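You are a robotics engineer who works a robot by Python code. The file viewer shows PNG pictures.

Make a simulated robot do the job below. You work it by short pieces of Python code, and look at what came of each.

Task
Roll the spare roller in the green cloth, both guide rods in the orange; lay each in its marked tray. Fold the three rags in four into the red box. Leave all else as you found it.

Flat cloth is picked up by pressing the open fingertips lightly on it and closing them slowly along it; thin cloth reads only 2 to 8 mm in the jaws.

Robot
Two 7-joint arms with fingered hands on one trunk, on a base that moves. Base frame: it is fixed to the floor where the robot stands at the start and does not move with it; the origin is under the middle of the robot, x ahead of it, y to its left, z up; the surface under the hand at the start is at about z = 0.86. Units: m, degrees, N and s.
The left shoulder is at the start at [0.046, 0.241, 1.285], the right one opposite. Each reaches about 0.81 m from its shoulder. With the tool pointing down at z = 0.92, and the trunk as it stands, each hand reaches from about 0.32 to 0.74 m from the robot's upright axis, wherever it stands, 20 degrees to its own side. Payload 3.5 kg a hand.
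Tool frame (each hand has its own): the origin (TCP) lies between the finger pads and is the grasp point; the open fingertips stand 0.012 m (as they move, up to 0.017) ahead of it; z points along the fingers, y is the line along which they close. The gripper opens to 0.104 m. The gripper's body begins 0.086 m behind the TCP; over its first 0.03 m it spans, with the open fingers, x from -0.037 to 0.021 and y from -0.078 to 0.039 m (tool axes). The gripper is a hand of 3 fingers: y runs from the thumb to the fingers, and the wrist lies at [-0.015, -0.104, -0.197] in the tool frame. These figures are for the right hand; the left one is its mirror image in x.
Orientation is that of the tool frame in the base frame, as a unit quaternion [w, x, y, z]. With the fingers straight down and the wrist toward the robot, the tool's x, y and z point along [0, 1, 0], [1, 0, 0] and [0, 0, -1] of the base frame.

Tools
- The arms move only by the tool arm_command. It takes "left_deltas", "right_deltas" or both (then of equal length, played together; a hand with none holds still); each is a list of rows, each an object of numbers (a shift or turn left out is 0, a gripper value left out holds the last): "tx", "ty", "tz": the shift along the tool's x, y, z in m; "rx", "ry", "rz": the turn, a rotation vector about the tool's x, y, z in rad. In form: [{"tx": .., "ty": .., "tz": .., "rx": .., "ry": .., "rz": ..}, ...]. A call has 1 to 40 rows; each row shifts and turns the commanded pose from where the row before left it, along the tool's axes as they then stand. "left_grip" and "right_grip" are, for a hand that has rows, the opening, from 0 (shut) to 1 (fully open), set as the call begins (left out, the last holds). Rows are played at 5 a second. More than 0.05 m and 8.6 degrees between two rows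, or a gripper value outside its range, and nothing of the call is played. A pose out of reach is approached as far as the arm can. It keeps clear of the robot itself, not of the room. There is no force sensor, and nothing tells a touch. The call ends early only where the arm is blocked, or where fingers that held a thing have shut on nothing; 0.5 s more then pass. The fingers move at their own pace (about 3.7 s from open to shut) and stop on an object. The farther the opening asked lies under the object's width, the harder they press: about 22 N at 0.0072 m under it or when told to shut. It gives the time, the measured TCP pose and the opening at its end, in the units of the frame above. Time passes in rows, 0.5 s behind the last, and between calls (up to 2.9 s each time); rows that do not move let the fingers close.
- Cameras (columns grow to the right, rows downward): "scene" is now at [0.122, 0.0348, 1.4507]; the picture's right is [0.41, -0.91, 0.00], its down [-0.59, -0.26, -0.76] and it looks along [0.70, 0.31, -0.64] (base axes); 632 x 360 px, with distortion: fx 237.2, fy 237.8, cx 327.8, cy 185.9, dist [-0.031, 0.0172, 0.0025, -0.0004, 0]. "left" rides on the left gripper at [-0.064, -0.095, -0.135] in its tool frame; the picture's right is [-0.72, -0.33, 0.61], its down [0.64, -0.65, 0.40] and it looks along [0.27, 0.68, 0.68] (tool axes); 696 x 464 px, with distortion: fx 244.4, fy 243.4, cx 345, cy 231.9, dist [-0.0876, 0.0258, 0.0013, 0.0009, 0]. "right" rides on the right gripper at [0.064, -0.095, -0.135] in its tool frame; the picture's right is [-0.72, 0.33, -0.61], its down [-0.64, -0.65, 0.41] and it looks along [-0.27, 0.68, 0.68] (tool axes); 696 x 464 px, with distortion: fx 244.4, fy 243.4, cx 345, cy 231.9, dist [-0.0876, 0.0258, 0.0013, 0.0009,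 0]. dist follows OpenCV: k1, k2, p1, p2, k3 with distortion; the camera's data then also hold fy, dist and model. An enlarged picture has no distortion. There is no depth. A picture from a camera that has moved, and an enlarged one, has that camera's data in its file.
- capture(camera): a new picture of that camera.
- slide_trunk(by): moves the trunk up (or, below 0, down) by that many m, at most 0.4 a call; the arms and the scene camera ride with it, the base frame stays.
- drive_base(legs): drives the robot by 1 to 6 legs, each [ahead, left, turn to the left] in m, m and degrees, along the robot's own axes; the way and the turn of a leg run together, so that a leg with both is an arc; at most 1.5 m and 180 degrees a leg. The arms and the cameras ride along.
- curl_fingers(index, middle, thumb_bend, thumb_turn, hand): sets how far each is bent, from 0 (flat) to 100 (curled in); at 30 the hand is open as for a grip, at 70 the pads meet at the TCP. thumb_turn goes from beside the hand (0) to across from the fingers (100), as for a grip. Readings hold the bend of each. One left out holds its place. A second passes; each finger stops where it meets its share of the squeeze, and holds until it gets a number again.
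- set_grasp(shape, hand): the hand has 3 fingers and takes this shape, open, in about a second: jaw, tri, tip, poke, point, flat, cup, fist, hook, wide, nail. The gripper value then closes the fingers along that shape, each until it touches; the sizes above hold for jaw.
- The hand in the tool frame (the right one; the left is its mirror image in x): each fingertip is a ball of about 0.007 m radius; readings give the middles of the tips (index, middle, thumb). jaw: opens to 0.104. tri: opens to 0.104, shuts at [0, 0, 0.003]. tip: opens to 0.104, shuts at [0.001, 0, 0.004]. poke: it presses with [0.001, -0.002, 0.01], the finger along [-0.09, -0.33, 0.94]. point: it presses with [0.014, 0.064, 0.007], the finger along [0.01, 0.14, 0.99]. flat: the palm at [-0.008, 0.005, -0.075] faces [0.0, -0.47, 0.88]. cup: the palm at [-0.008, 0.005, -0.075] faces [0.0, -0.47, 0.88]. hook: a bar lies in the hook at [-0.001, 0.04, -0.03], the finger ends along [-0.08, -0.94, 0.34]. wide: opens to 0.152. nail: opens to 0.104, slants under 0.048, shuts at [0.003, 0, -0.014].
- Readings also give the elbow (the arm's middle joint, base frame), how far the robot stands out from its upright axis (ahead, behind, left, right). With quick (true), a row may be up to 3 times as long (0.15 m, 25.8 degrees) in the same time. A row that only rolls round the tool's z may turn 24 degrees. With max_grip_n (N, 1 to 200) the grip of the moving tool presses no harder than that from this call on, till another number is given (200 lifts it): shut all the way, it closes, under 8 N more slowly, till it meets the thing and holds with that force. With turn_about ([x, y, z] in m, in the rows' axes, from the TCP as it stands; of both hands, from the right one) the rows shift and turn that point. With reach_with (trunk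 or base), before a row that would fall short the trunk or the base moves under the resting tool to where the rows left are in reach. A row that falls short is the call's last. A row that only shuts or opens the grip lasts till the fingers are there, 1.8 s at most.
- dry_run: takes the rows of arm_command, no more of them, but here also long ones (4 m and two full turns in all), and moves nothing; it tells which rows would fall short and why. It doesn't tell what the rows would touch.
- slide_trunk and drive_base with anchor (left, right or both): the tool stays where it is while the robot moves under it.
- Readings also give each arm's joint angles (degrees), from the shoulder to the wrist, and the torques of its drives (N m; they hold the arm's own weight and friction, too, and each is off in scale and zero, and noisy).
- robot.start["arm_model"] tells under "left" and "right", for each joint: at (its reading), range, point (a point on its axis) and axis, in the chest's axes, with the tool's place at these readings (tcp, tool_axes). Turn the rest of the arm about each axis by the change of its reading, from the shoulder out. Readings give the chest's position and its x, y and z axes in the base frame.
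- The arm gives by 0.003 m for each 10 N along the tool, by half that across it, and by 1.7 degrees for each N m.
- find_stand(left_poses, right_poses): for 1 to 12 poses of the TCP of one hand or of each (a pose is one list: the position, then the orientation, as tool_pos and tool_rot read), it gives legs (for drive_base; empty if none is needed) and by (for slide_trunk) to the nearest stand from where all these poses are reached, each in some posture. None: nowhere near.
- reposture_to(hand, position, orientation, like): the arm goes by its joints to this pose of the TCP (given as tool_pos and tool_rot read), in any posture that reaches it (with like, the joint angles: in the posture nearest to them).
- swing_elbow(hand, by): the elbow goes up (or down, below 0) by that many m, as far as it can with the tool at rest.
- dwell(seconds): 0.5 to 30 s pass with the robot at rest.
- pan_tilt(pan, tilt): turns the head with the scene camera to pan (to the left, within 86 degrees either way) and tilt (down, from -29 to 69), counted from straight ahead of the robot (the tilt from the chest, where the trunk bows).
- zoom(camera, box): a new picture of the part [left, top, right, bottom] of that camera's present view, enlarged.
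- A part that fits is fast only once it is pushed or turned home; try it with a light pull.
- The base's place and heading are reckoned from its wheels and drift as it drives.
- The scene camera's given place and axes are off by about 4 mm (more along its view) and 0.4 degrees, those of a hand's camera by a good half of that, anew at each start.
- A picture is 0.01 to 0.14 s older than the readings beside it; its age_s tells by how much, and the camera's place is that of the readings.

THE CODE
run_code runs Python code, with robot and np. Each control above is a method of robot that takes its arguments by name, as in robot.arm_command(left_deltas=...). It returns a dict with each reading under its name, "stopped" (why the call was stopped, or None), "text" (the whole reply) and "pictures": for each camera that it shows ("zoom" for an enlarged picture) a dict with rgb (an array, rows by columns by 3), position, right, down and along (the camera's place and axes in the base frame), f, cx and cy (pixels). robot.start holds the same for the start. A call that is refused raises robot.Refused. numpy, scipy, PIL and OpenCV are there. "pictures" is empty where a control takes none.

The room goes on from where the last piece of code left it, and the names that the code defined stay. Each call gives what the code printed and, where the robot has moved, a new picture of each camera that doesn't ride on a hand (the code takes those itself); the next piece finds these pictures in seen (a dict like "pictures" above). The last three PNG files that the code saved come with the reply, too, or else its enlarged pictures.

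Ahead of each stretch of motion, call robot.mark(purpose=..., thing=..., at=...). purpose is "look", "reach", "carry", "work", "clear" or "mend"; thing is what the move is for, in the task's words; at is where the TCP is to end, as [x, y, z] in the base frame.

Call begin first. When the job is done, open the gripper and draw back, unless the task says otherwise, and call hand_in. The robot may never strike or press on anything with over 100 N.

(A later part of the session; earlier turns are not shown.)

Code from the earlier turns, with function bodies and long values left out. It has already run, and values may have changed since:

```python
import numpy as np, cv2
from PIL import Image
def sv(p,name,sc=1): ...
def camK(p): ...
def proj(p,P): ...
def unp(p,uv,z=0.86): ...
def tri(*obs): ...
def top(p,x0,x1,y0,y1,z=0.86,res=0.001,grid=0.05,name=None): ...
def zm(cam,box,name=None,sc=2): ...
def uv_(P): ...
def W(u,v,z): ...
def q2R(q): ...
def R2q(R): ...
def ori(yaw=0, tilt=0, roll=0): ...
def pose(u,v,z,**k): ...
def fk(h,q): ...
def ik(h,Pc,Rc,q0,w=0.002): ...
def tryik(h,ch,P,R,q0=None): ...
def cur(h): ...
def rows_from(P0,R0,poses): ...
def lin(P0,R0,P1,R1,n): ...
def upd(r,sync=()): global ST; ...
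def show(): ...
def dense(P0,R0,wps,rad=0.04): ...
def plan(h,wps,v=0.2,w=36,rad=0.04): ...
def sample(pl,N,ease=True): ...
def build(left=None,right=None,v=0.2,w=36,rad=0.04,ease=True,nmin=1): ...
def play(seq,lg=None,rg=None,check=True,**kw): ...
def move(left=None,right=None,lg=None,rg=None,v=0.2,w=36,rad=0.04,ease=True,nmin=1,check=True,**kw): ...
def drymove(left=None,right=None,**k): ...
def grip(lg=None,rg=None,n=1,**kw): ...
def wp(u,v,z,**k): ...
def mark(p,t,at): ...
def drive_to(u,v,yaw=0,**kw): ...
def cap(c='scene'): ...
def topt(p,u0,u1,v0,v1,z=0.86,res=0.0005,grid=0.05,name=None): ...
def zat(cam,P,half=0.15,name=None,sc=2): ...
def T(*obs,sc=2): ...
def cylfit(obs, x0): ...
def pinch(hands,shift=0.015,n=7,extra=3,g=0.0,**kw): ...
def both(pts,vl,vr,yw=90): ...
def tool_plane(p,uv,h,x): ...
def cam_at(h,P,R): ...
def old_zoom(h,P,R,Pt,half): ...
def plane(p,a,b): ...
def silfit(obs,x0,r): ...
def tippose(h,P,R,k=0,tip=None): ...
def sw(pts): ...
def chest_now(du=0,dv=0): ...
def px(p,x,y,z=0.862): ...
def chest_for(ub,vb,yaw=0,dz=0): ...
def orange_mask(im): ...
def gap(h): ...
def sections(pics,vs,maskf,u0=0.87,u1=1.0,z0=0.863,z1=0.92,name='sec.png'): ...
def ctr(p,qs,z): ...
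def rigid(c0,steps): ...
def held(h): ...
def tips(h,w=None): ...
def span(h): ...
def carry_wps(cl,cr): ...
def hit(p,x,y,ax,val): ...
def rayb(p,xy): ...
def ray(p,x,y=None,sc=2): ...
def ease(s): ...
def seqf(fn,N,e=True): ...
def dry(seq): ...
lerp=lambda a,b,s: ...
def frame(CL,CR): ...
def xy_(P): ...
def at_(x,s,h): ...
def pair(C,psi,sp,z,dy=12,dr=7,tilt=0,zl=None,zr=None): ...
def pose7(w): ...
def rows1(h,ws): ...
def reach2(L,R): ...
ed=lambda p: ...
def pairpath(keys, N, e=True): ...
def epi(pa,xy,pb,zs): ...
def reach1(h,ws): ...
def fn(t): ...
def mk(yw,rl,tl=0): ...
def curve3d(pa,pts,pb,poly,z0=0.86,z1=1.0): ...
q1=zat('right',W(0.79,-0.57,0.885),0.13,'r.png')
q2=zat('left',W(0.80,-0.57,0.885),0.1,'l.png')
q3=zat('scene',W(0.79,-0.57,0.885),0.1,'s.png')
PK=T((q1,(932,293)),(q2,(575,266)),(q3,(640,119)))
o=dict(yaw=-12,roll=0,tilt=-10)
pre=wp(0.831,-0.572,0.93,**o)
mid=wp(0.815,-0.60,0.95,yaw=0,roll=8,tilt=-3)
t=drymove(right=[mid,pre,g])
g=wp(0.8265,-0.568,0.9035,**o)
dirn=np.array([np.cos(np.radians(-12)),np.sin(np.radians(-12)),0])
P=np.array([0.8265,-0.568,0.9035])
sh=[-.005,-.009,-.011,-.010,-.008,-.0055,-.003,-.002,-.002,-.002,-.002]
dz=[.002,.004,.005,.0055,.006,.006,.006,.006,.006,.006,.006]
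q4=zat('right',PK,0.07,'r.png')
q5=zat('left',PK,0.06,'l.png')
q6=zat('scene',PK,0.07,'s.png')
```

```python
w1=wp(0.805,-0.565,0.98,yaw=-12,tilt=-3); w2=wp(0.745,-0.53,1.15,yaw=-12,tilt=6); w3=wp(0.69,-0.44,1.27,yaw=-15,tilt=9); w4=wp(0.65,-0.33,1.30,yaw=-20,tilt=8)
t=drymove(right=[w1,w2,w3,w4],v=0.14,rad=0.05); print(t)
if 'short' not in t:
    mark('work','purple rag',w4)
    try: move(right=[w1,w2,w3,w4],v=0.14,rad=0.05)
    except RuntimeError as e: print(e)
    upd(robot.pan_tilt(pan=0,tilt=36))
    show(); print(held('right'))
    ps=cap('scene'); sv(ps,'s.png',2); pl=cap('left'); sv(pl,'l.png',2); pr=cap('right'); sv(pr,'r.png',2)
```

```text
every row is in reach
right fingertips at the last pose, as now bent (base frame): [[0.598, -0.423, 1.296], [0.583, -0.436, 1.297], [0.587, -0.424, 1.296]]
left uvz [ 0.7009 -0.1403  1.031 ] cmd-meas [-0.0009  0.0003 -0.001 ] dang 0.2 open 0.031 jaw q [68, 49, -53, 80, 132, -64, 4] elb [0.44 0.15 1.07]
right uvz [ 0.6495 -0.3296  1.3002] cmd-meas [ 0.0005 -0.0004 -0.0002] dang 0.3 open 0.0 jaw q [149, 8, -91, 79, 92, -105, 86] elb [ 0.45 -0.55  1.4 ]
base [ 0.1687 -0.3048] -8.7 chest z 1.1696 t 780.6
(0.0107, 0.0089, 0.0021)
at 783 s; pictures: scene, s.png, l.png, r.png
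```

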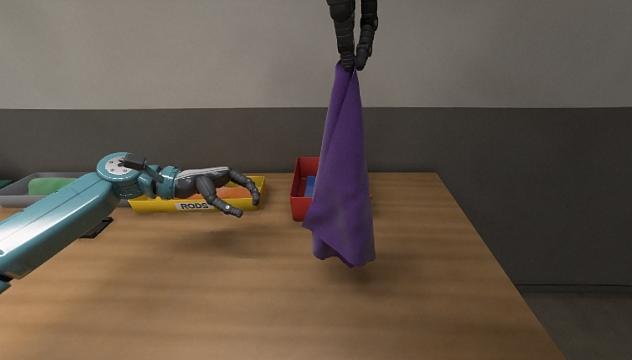

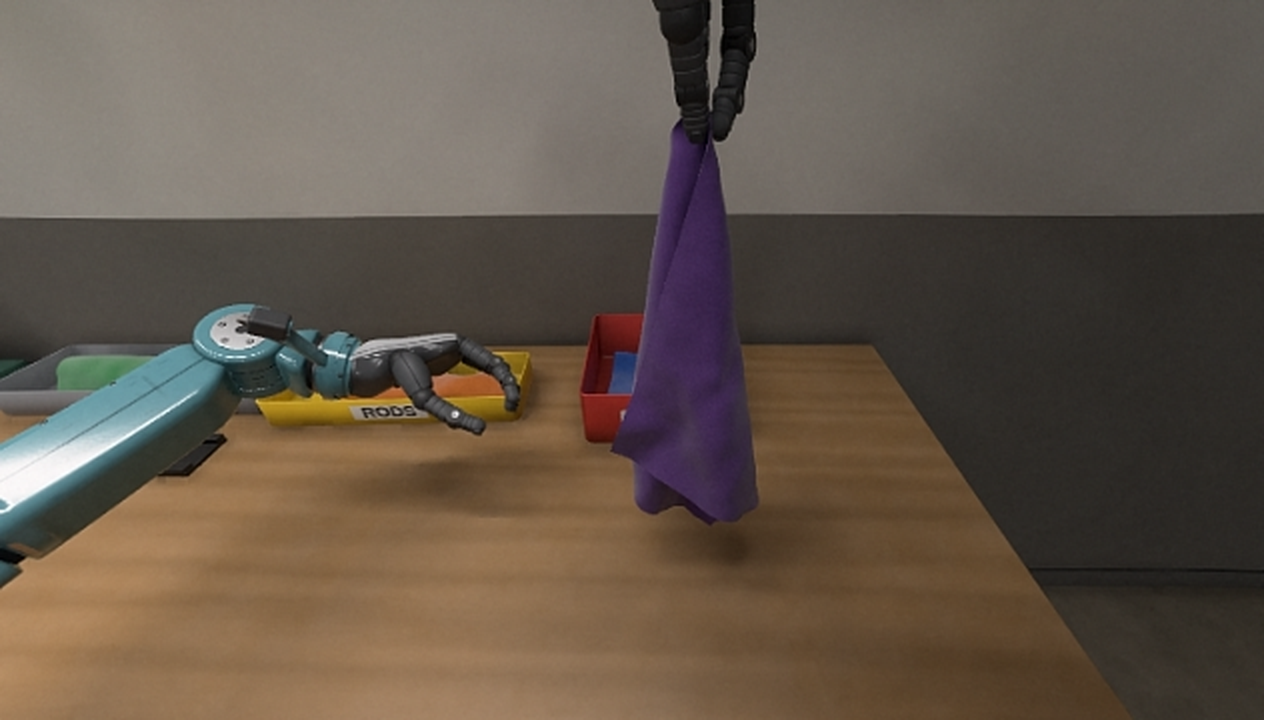

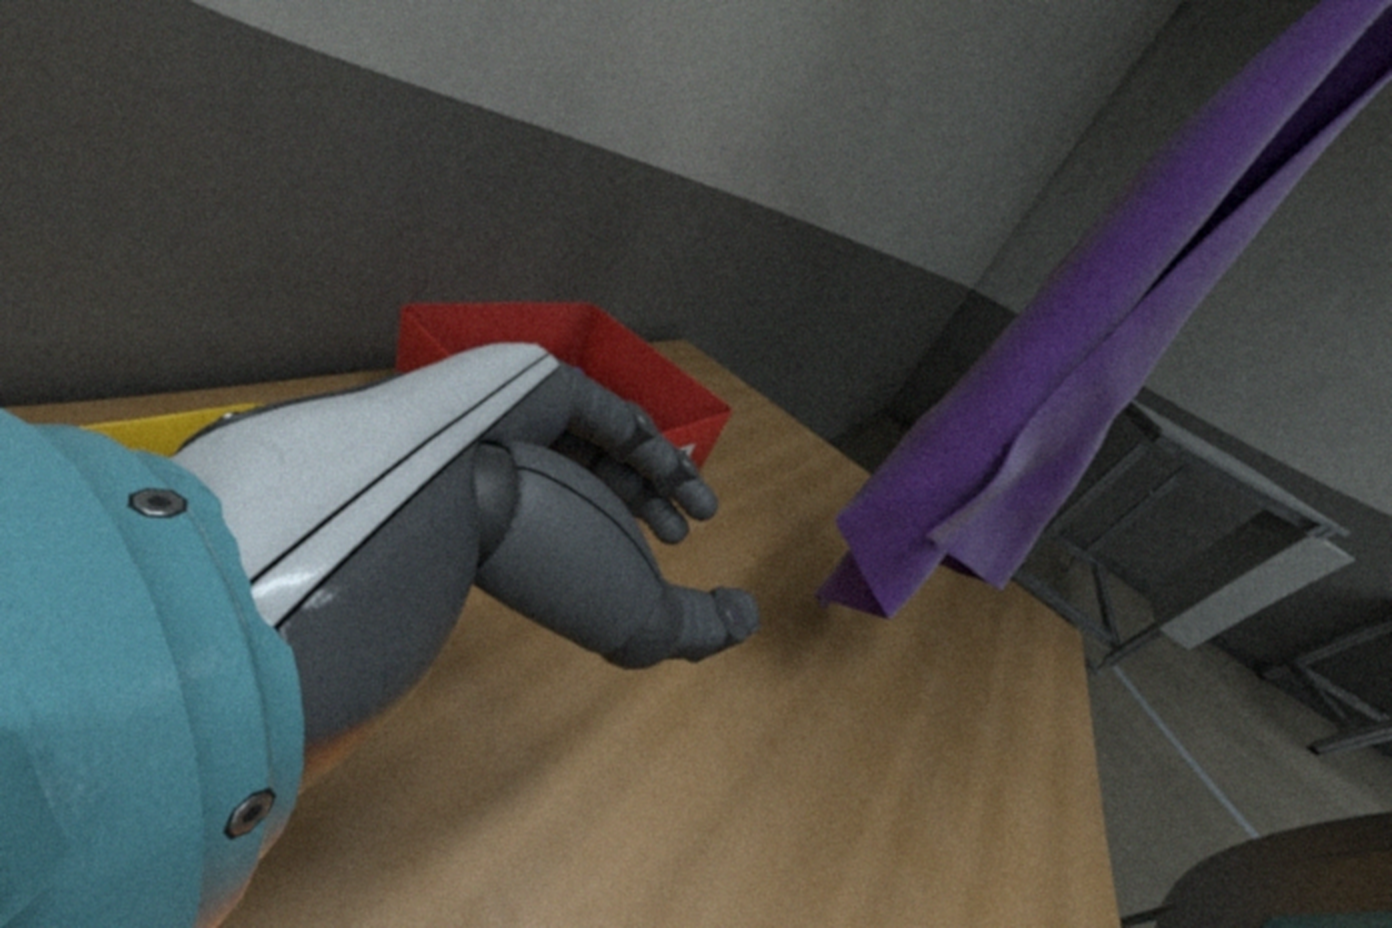

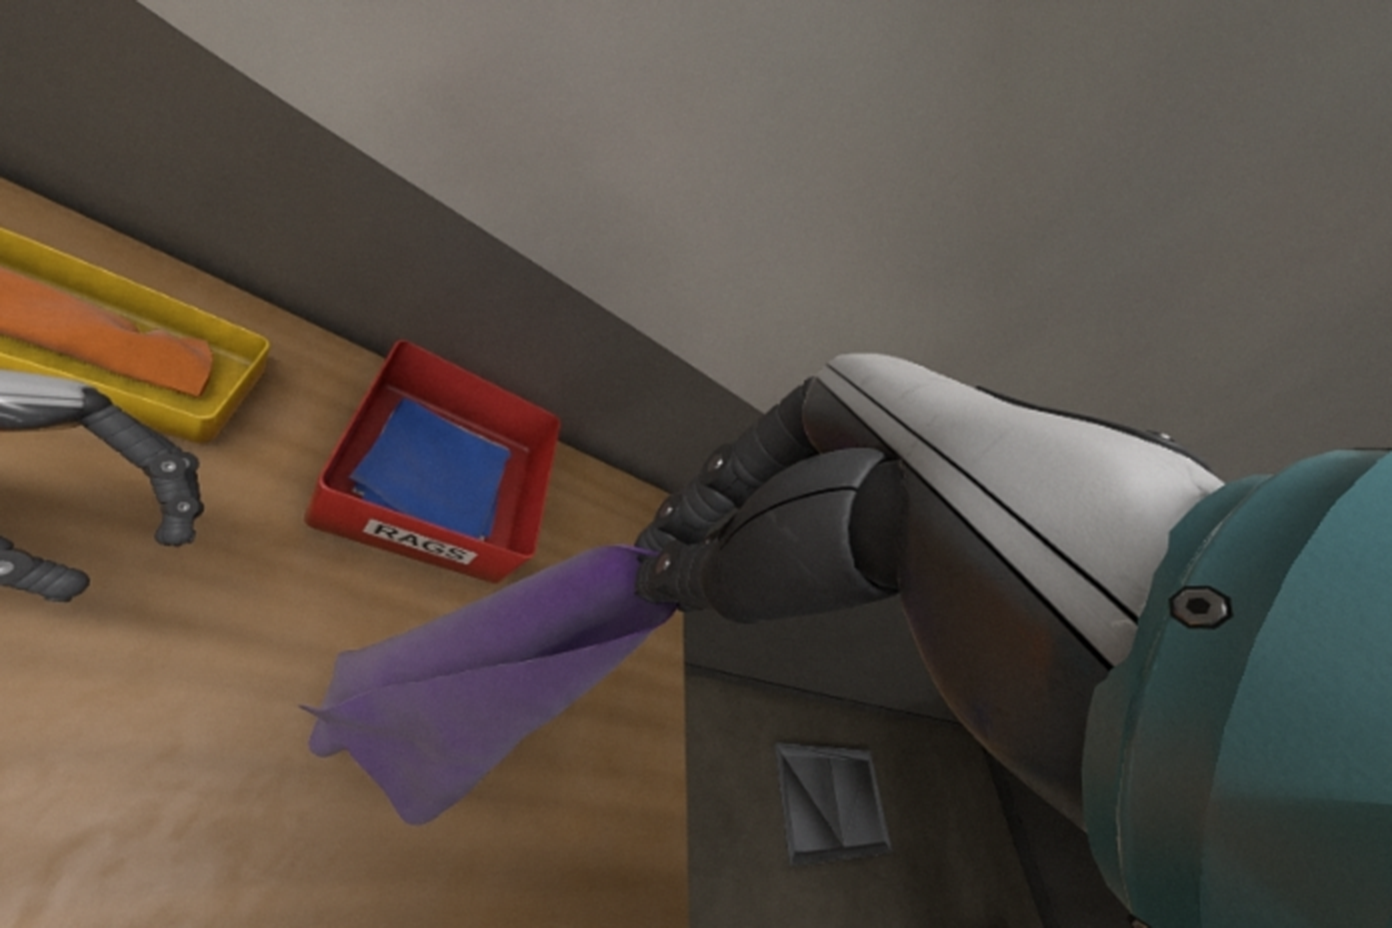

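```python
P0=W(0.65,-0.32,1.02)
s1=zat('scene',P0,0.14,'s.png'); l1=zat('left',P0,0.14,'l.png'); r1=zat('right',P0,0.14,'r.png')
```

```text
at 788 s; pictures: s.png, l.png, r.png
```

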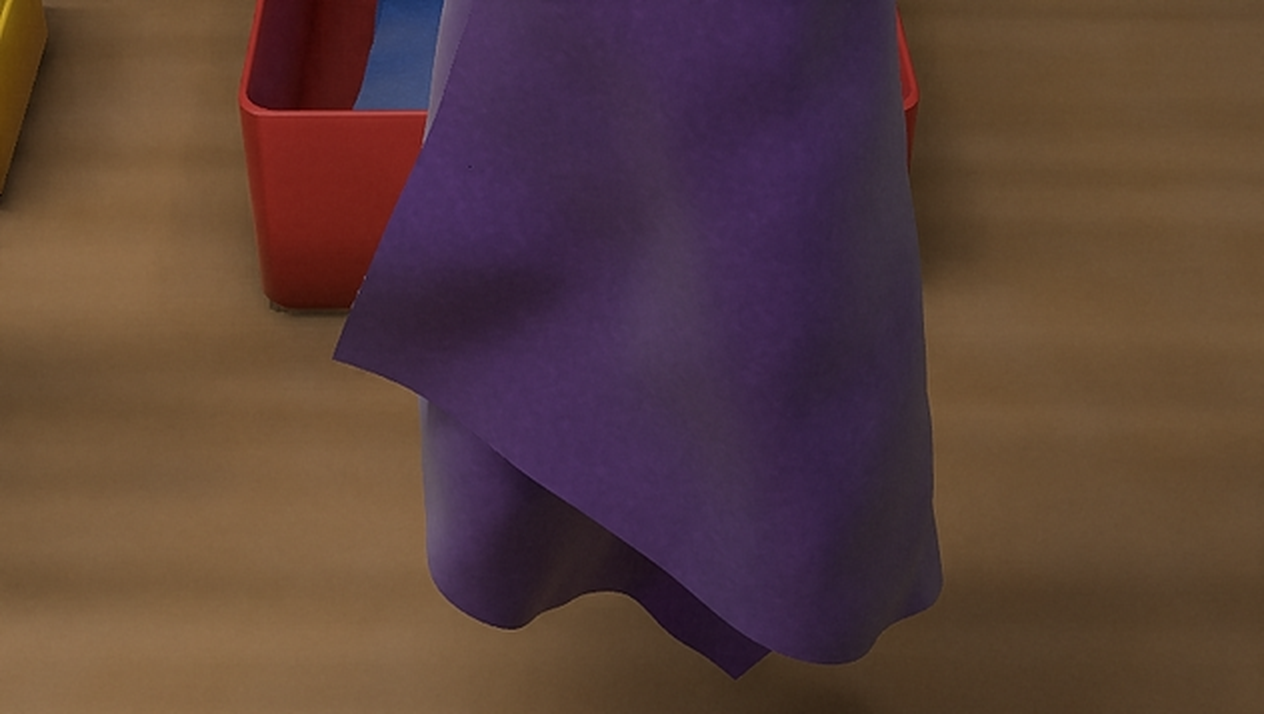

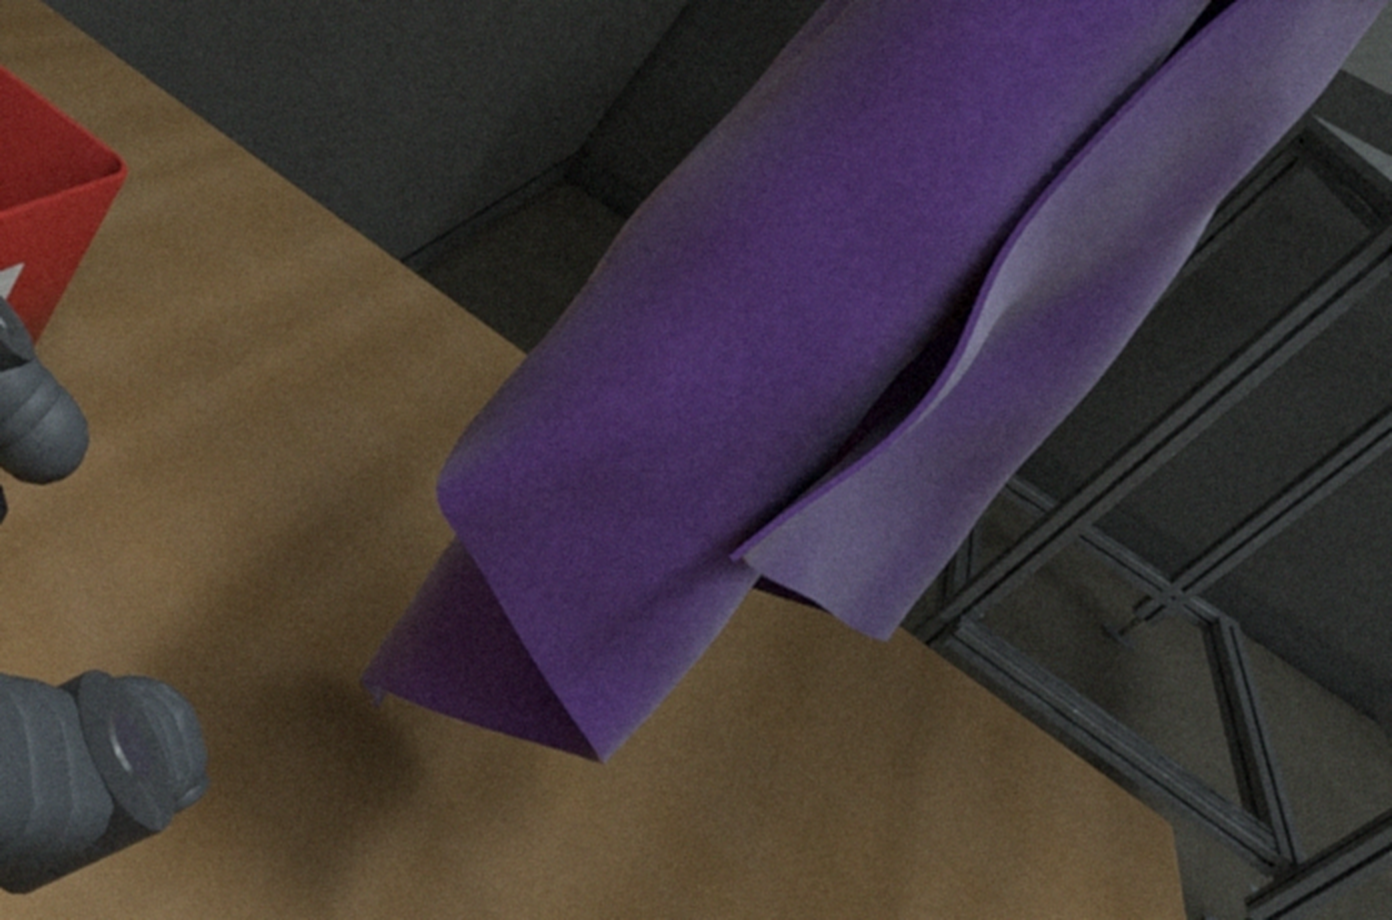

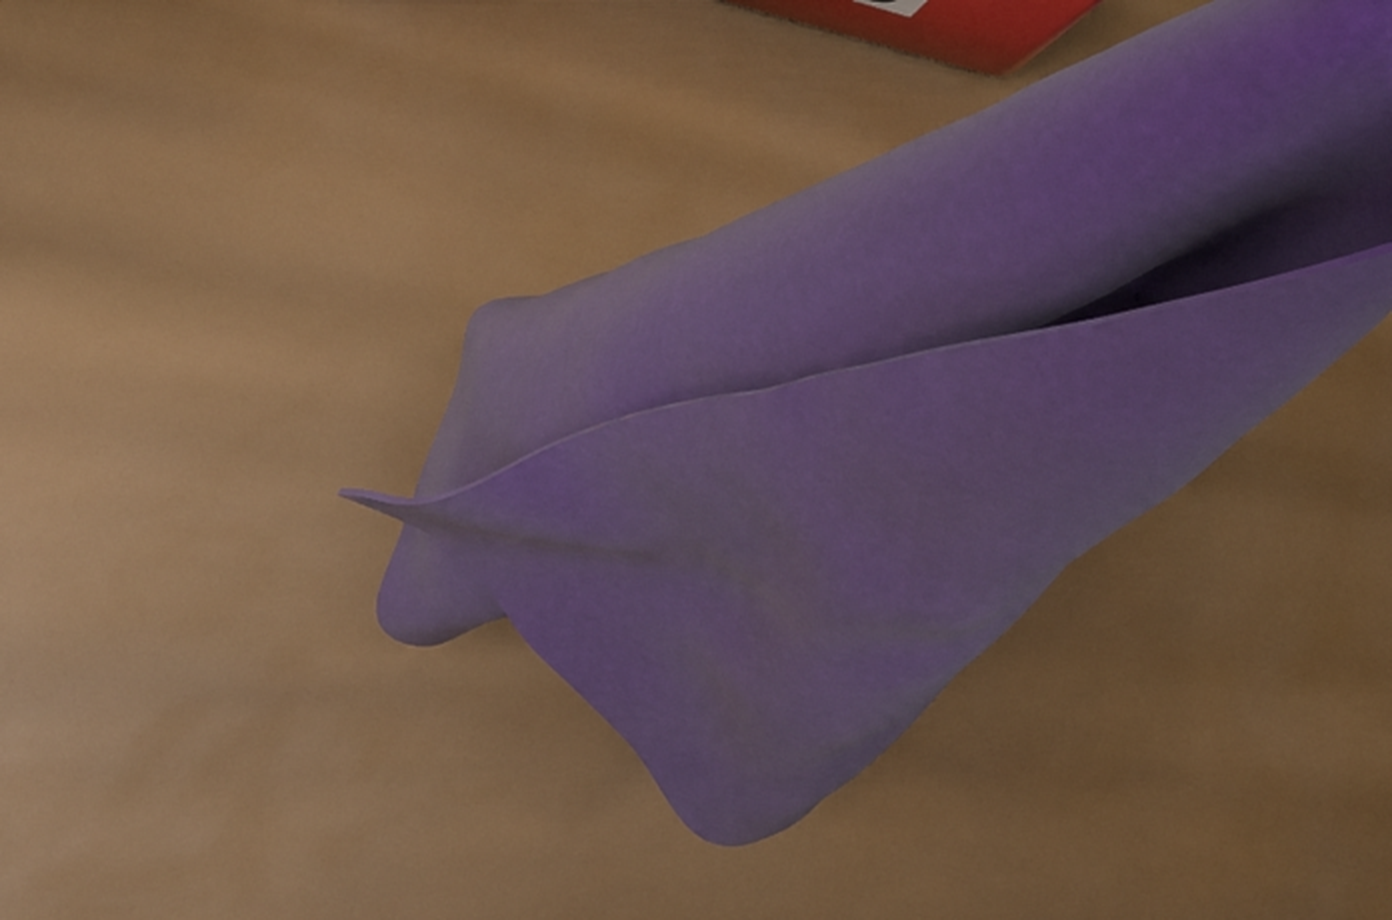

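```python
c1=T((s1,(332,358)),(l1,(733,557)),(r1,(340,492)))
T((s1,(332,358)),(l1,(733,557)))
print('edge',curve3d(l1,[(800,500),(880,442),(940,375),(985,285)],s1,[(332,358),(370,270),(420,150),(450,70),(470,0)],z0=0.95,z1=1.25))
print('bottom',curve3d(l1,[(770,578),(820,605)],s1,[(332,358),(430,398),(520,470),(640,550),(770,650)],z0=0.95,z1=1.2))
print('tube',T((l1,(603,762)),(r1,(420,645))),T((l1,(440,495)),(r1,(475,305))))
for yw in (-60,-75,-90):
    print(yw,reach1('right',[wp(0.68,-0.5,1.25,yaw=yw*0.7),wp(0.67,-0.63,1.17,yaw=yw),wp(0.84,-0.476,0.97,yaw=yw),wp(0.70,-0.62,0.882,yaw=yw)]))
```

```text
[ 0.633  -0.2551  1.0379] [0.0002, 0.0021, 0.0022]
[ 0.6344 -0.255   1.0377] [0.0009, 0.0009]
edge [([0.633, -0.26, 1.052], 1.7), ([0.63, -0.266, 1.066], 4.6), ([0.631, -0.272, 1.079], 10.7), ([0.635, -0.274, 1.094], 7.5)]
bottom [([0.625, -0.282, 1.028], 1.4), ([0.613, -0.299, 1.022], 1.1)]
[ 0.6181 -0.2861  0.9695] [0.0026, 0.0026]
[ 0.6768 -0.2654  1.006 ] [0.0023, 0.0023]
tube [ 0.5657269  -0.37928813  0.96946201] [ 0.62694099 -0.36803776  1.00601033]
-60 ok
-75 ok
-90 right hand would fall short: row 3 (row 3: the arm is stretched; short by 0.028 m and 0.0 degrees; another posture of the arm reaches the last pose; w
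at 791 s; pictures: scene
```

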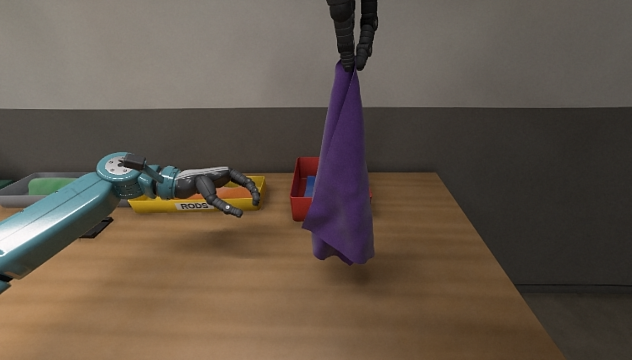

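```python
o=dict(yaw=-15,roll=-72,tilt=0)
g=wp(0.630,-0.267,1.045,**o); pre=wp(0.640,-0.232,1.053,**o); mid=wp(0.658,-0.19,1.05,yaw=-20,roll=-70)
t=drymove(left=[mid,pre,g]); print(t)
mark('reach','purple rag',g)
move(left=[mid,pre],lg=0.23,v=0.12)
print(tips('left').round(4))
ims=[]
for i in range(2):
    upd(robot.dwell(seconds=0.5))
    a=zat('left',W(0.633,-0.255,1.045),0.06); b=zat('scene',W(0.633,-0.255,1.045),0.06); ims.append((a,b))
sv(ims[0][0],'l.png',2); sv(ims[0][1],'s.png',2)
sv(np.hstack([ims[1][0]['rgb'][:356],ims[1][1]['rgb'][:356]]),'m.png')
```

```text
every row is in reach
left fingertips at the last pose, as now bent (base frame): [[0.599, -0.376, 1.05], [0.602, -0.372, 1.034], [0.558, -0.355, 1.045]]
[[ 0.6569 -0.2421  1.0582]
 [ 0.659  -0.2364  1.0417]
 [ 0.6208 -0.23    1.0532]]
at 794 s; pictures: scene, l.png, s.png, m.png
```

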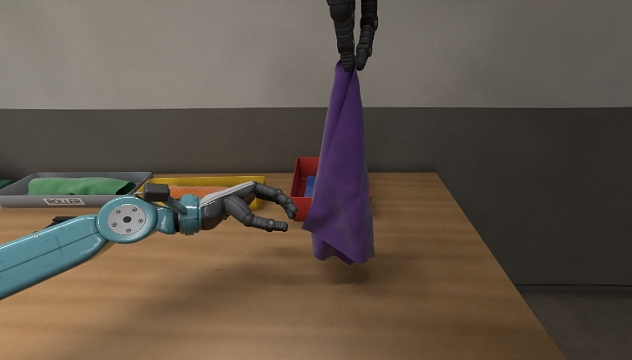

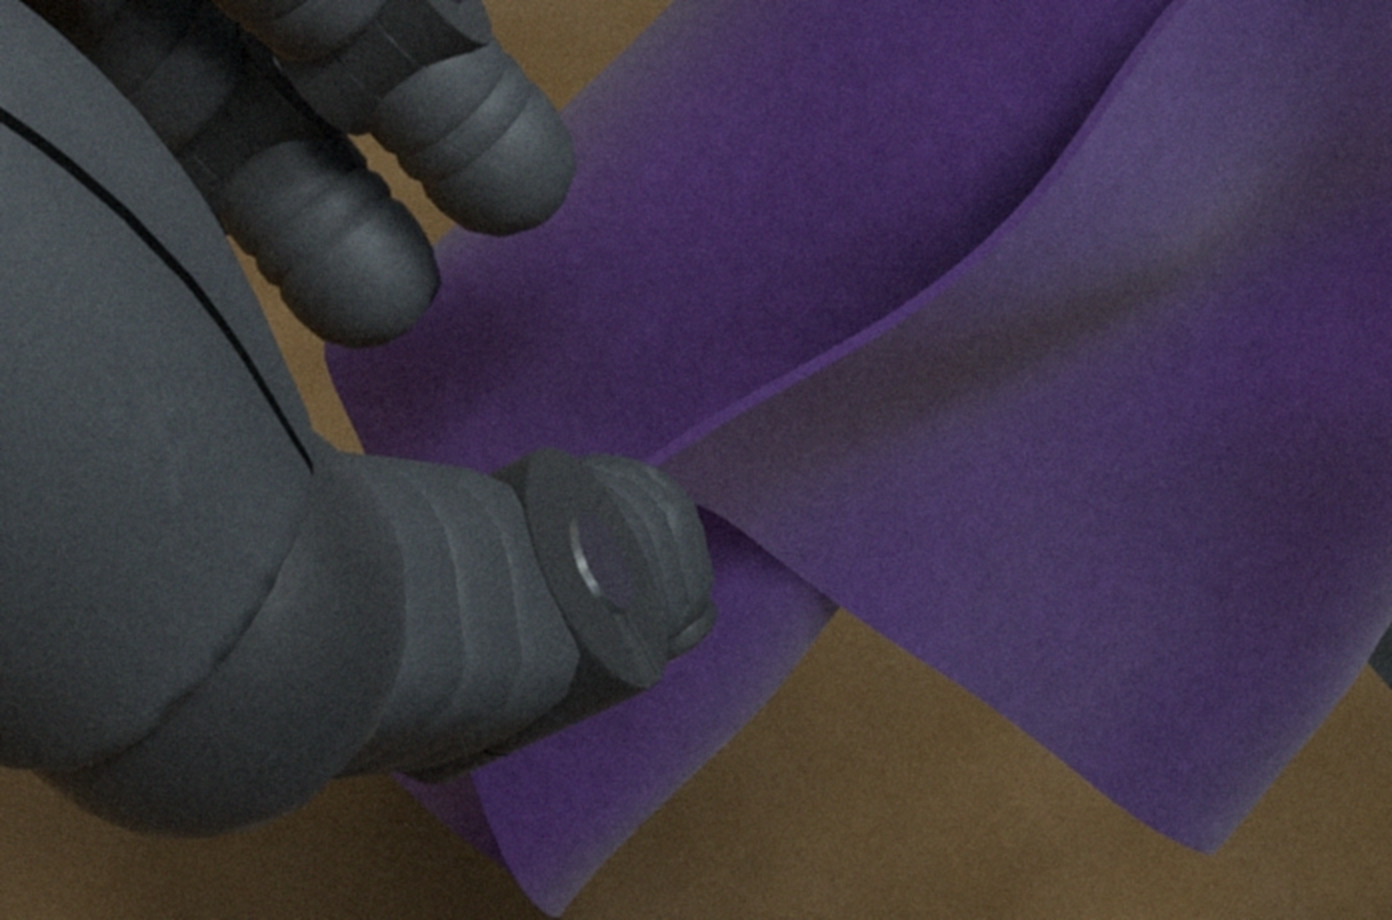

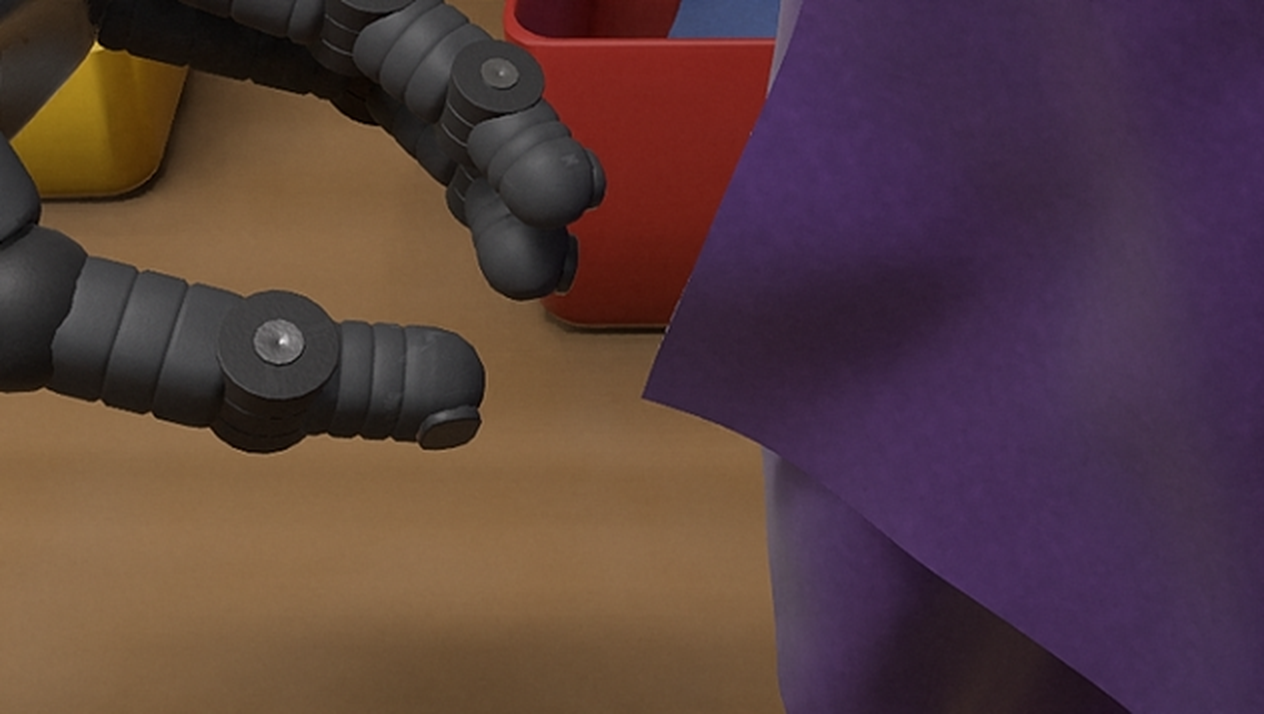

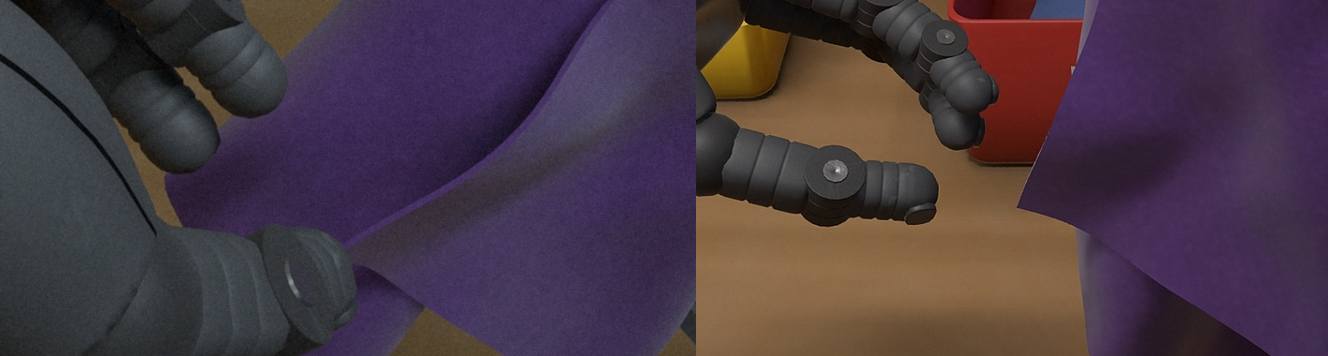

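```python
import inspect
show()
```

```text
left uvz [ 0.6409 -0.2319  1.0537] cmd-meas [-0.0009 -0.0001 -0.0007] dang 0.2 open 0.024 jaw q [68, 60, -65, 117, 112, -23, 41] elb [0.4  0.18 1.09]
right uvz [ 0.6495 -0.3296  1.3002] cmd-meas [ 0.0005 -0.0004 -0.0002] dang 0.3 open 0.0 jaw q [148, 8, -91, 79, 92, -105, 86] elb [ 0.45 -0.55  1.4 ]
base [ 0.1687 -0.3048] -8.7 chest z 1.1697 t 794.5
at 794 s; pictures: none, as the robot has not moved
```

```python
pl=cap('left'); sv(pl,'l.png',2)
ps=zat('scene',W(0.64,-0.28,1.06),0.13,'s.png')
print(px(pl,*[0.634,-0.255,1.038]))
print(tips('left'),tips('left',g))
```

```text
[ 1.079 -0.024  1.038]
[[ 0.6572 -0.2423  1.058 ]
 [ 0.6593 -0.2365  1.0415]
 [ 0.6212 -0.2301  1.053 ]] [[ 0.6464 -0.2774  1.0492]
 [ 0.6484 -0.2716  1.0327]
 [ 0.6103 -0.2652  1.0444]]
at 794 s; pictures: l.png, s.png
```

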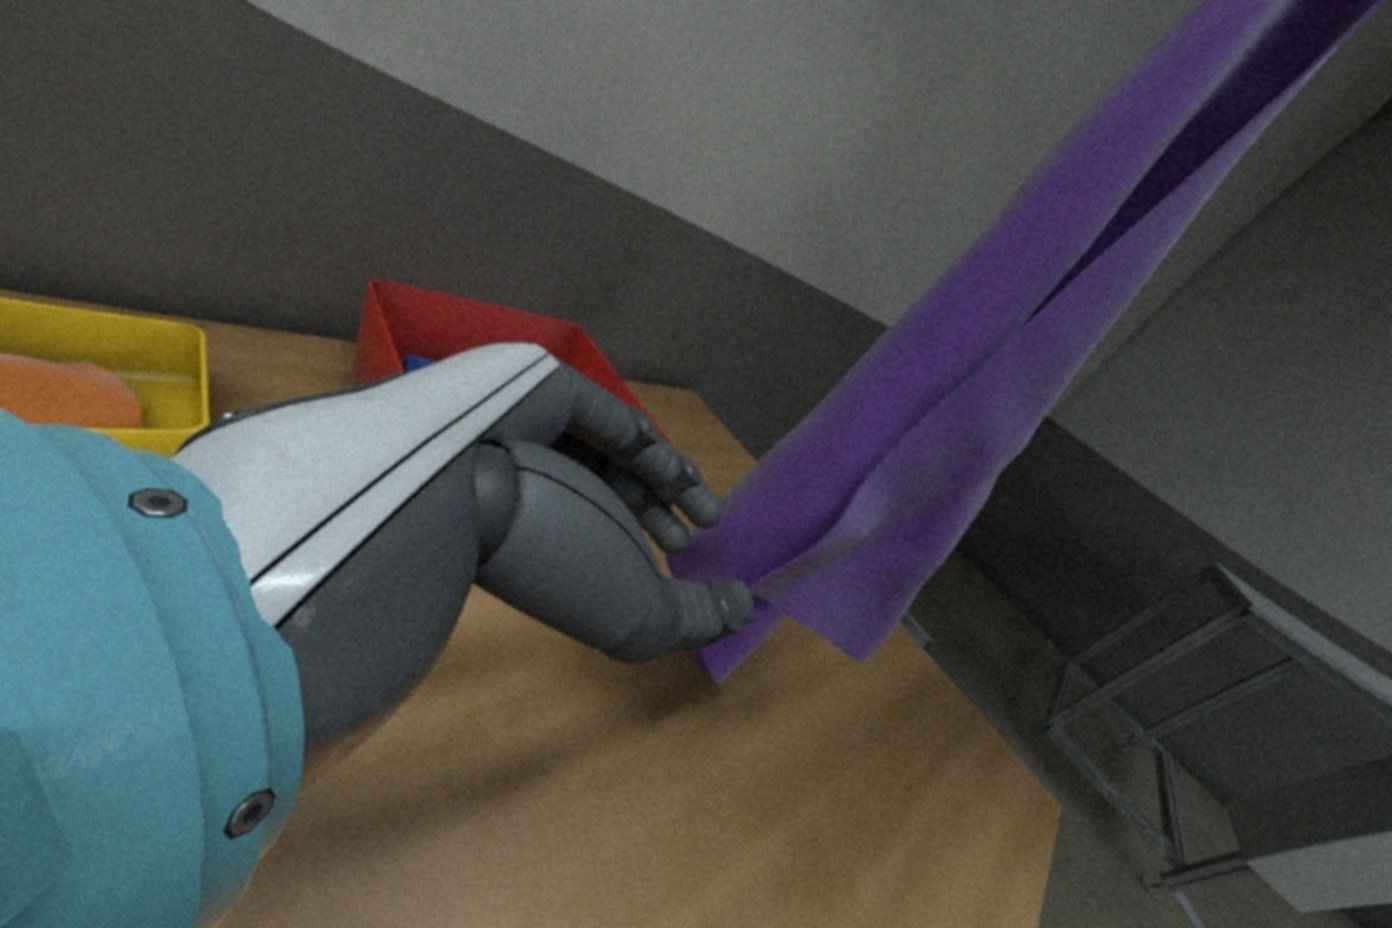

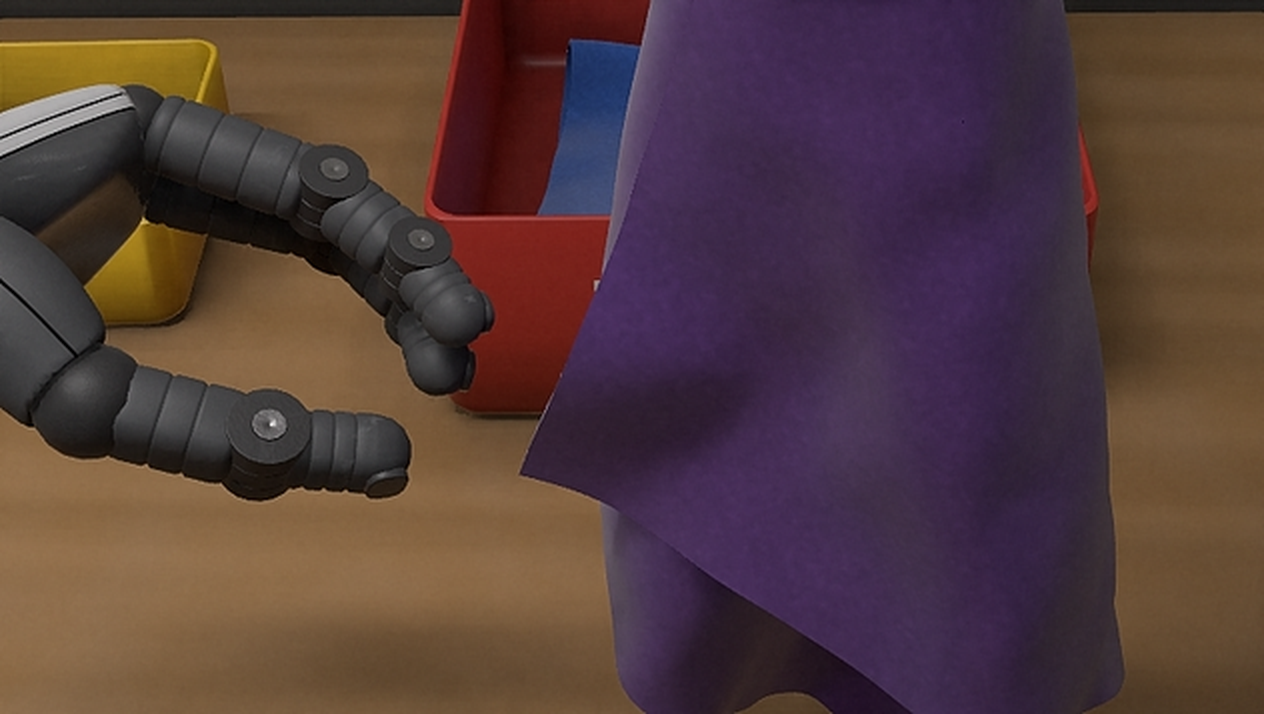

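```python
X=T((ps,(520,473)),(pl,(752,590)))
def ov(p,pts,name,sc=2):
    im=cv2.resize(np.ascontiguousarray(p['rgb']).astype(np.uint8),None,fx=sc,fy=sc,interpolation=cv2.INTER_CUBIC)
    for P,c in pts:
        q=(proj(p,P)[0]+0.25)*sc
        cv2.circle(im,(int(q[0]),int(q[1])),6,c,2)
    Image.fromarray(im).save(name)
g=wp(0.630,-0.267,1.044,**o)
tp=tips('left',g)
pts=[(W(*t),(255,255,0)) for t in tp]+[(g[0],(0,255,0)),(X,(255,0,0))]
ov(ps,pts,'s.png'); ov(pl,pts,'l.png')
```

```text
[ 0.629  -0.2565  1.0405] [0.0013, 0.0013]
at 794 s; pictures: s.png, l.png
```

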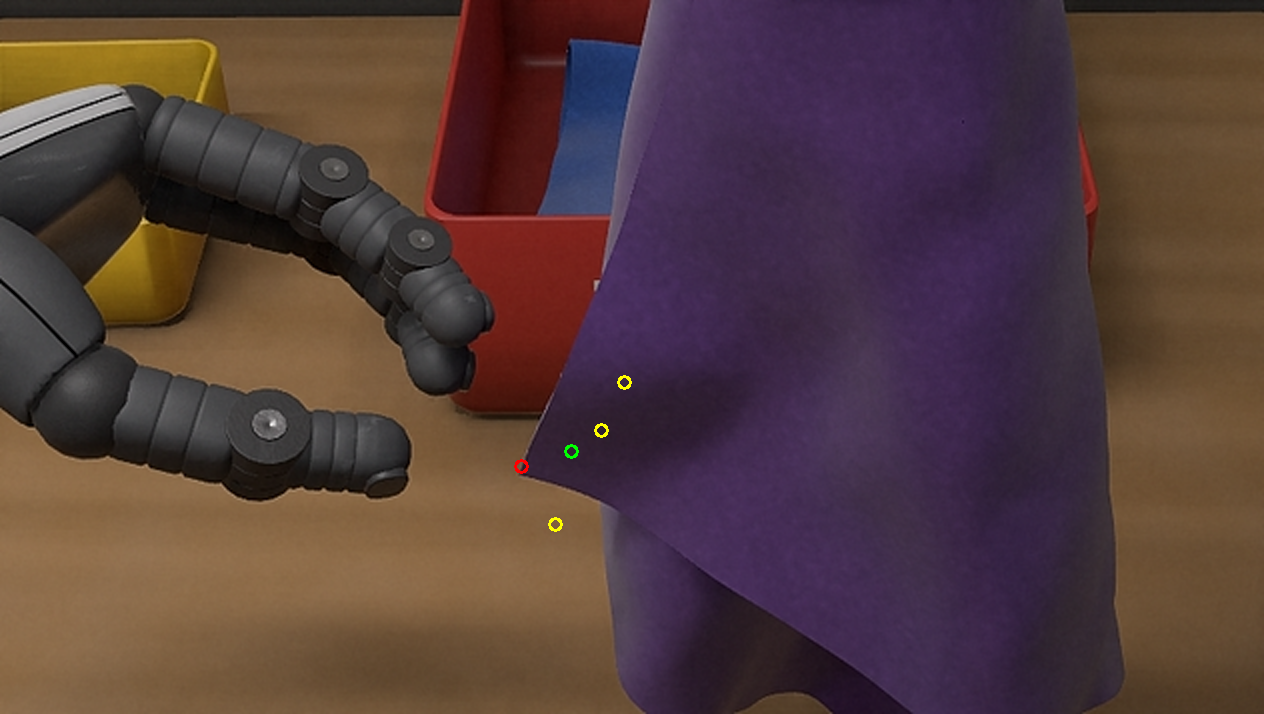

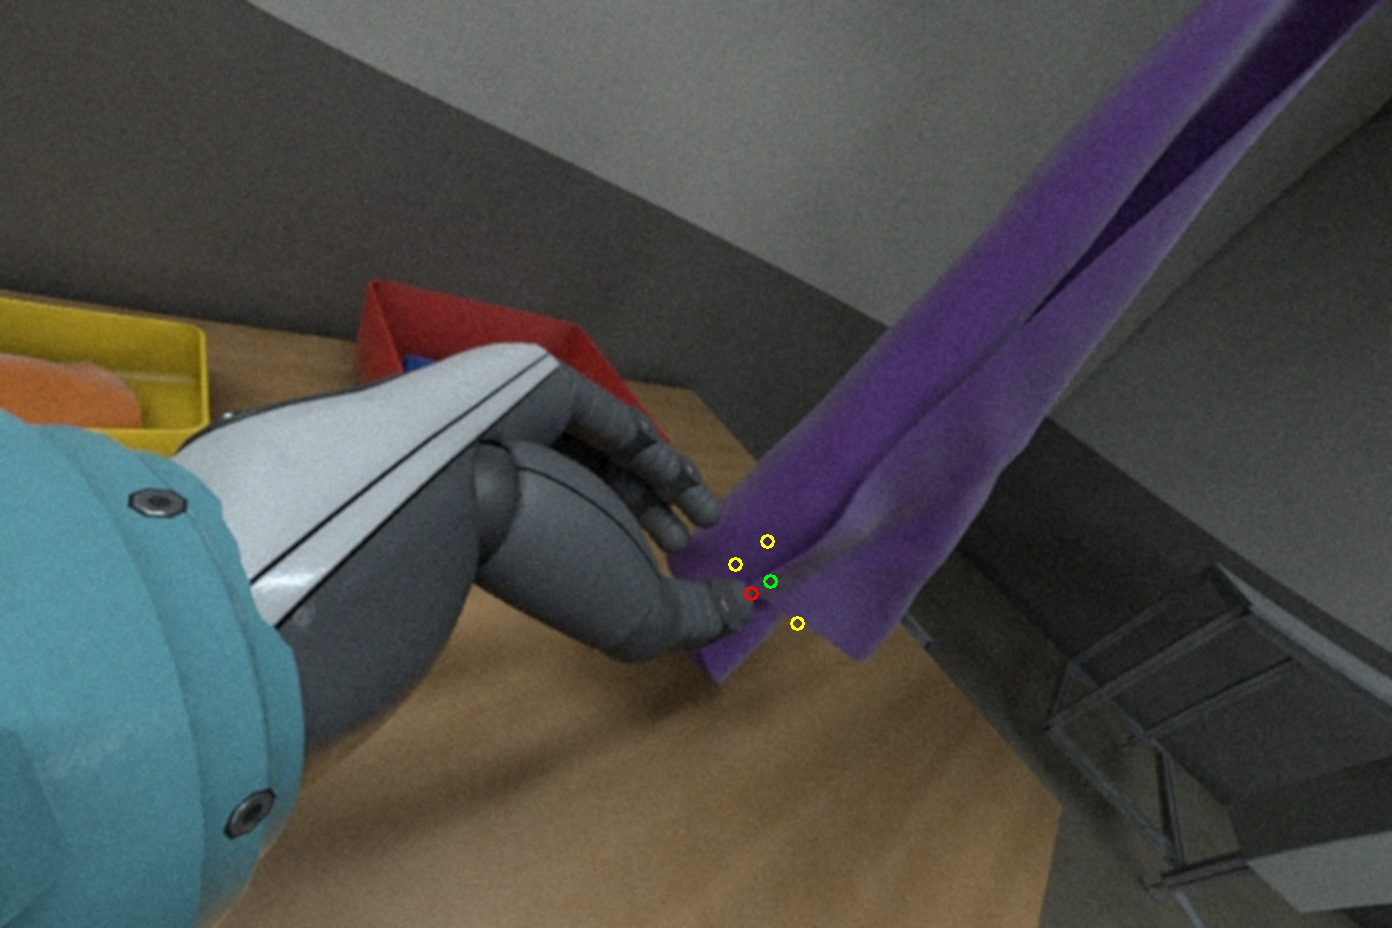

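```python
g=wp(0.628,-0.269,1.045,**o)
mark('reach','purple rag (second corner)',g)
move(left=[g],v=0.06,nmin=4)
pl=cap('left'); sv(pl,'l.png',2)
ps=zat('scene',W(0.64,-0.28,1.06),0.13,'s.png')
show()
```

```text
left uvz [ 0.6294 -0.2693  1.0455] cmd-meas [-0.0014  0.0003 -0.0005] dang 0.2 open 0.024 jaw q [74, 56, -75, 120, 95, -16, 58] elb [0.42 0.17 1.09]
right uvz [ 0.6495 -0.3295  1.3001] cmd-meas [ 0.0005 -0.0005 -0.0001] dang 0.3 open 0.0 jaw q [148, 8, -91, 79, 91, -105, 86] elb [ 0.45 -0.55  1.4 ]
base [ 0.1687 -0.3048] -8.7 chest z 1.1701 t 795.9
at 797 s; pictures: scene, l.png, s.png
```

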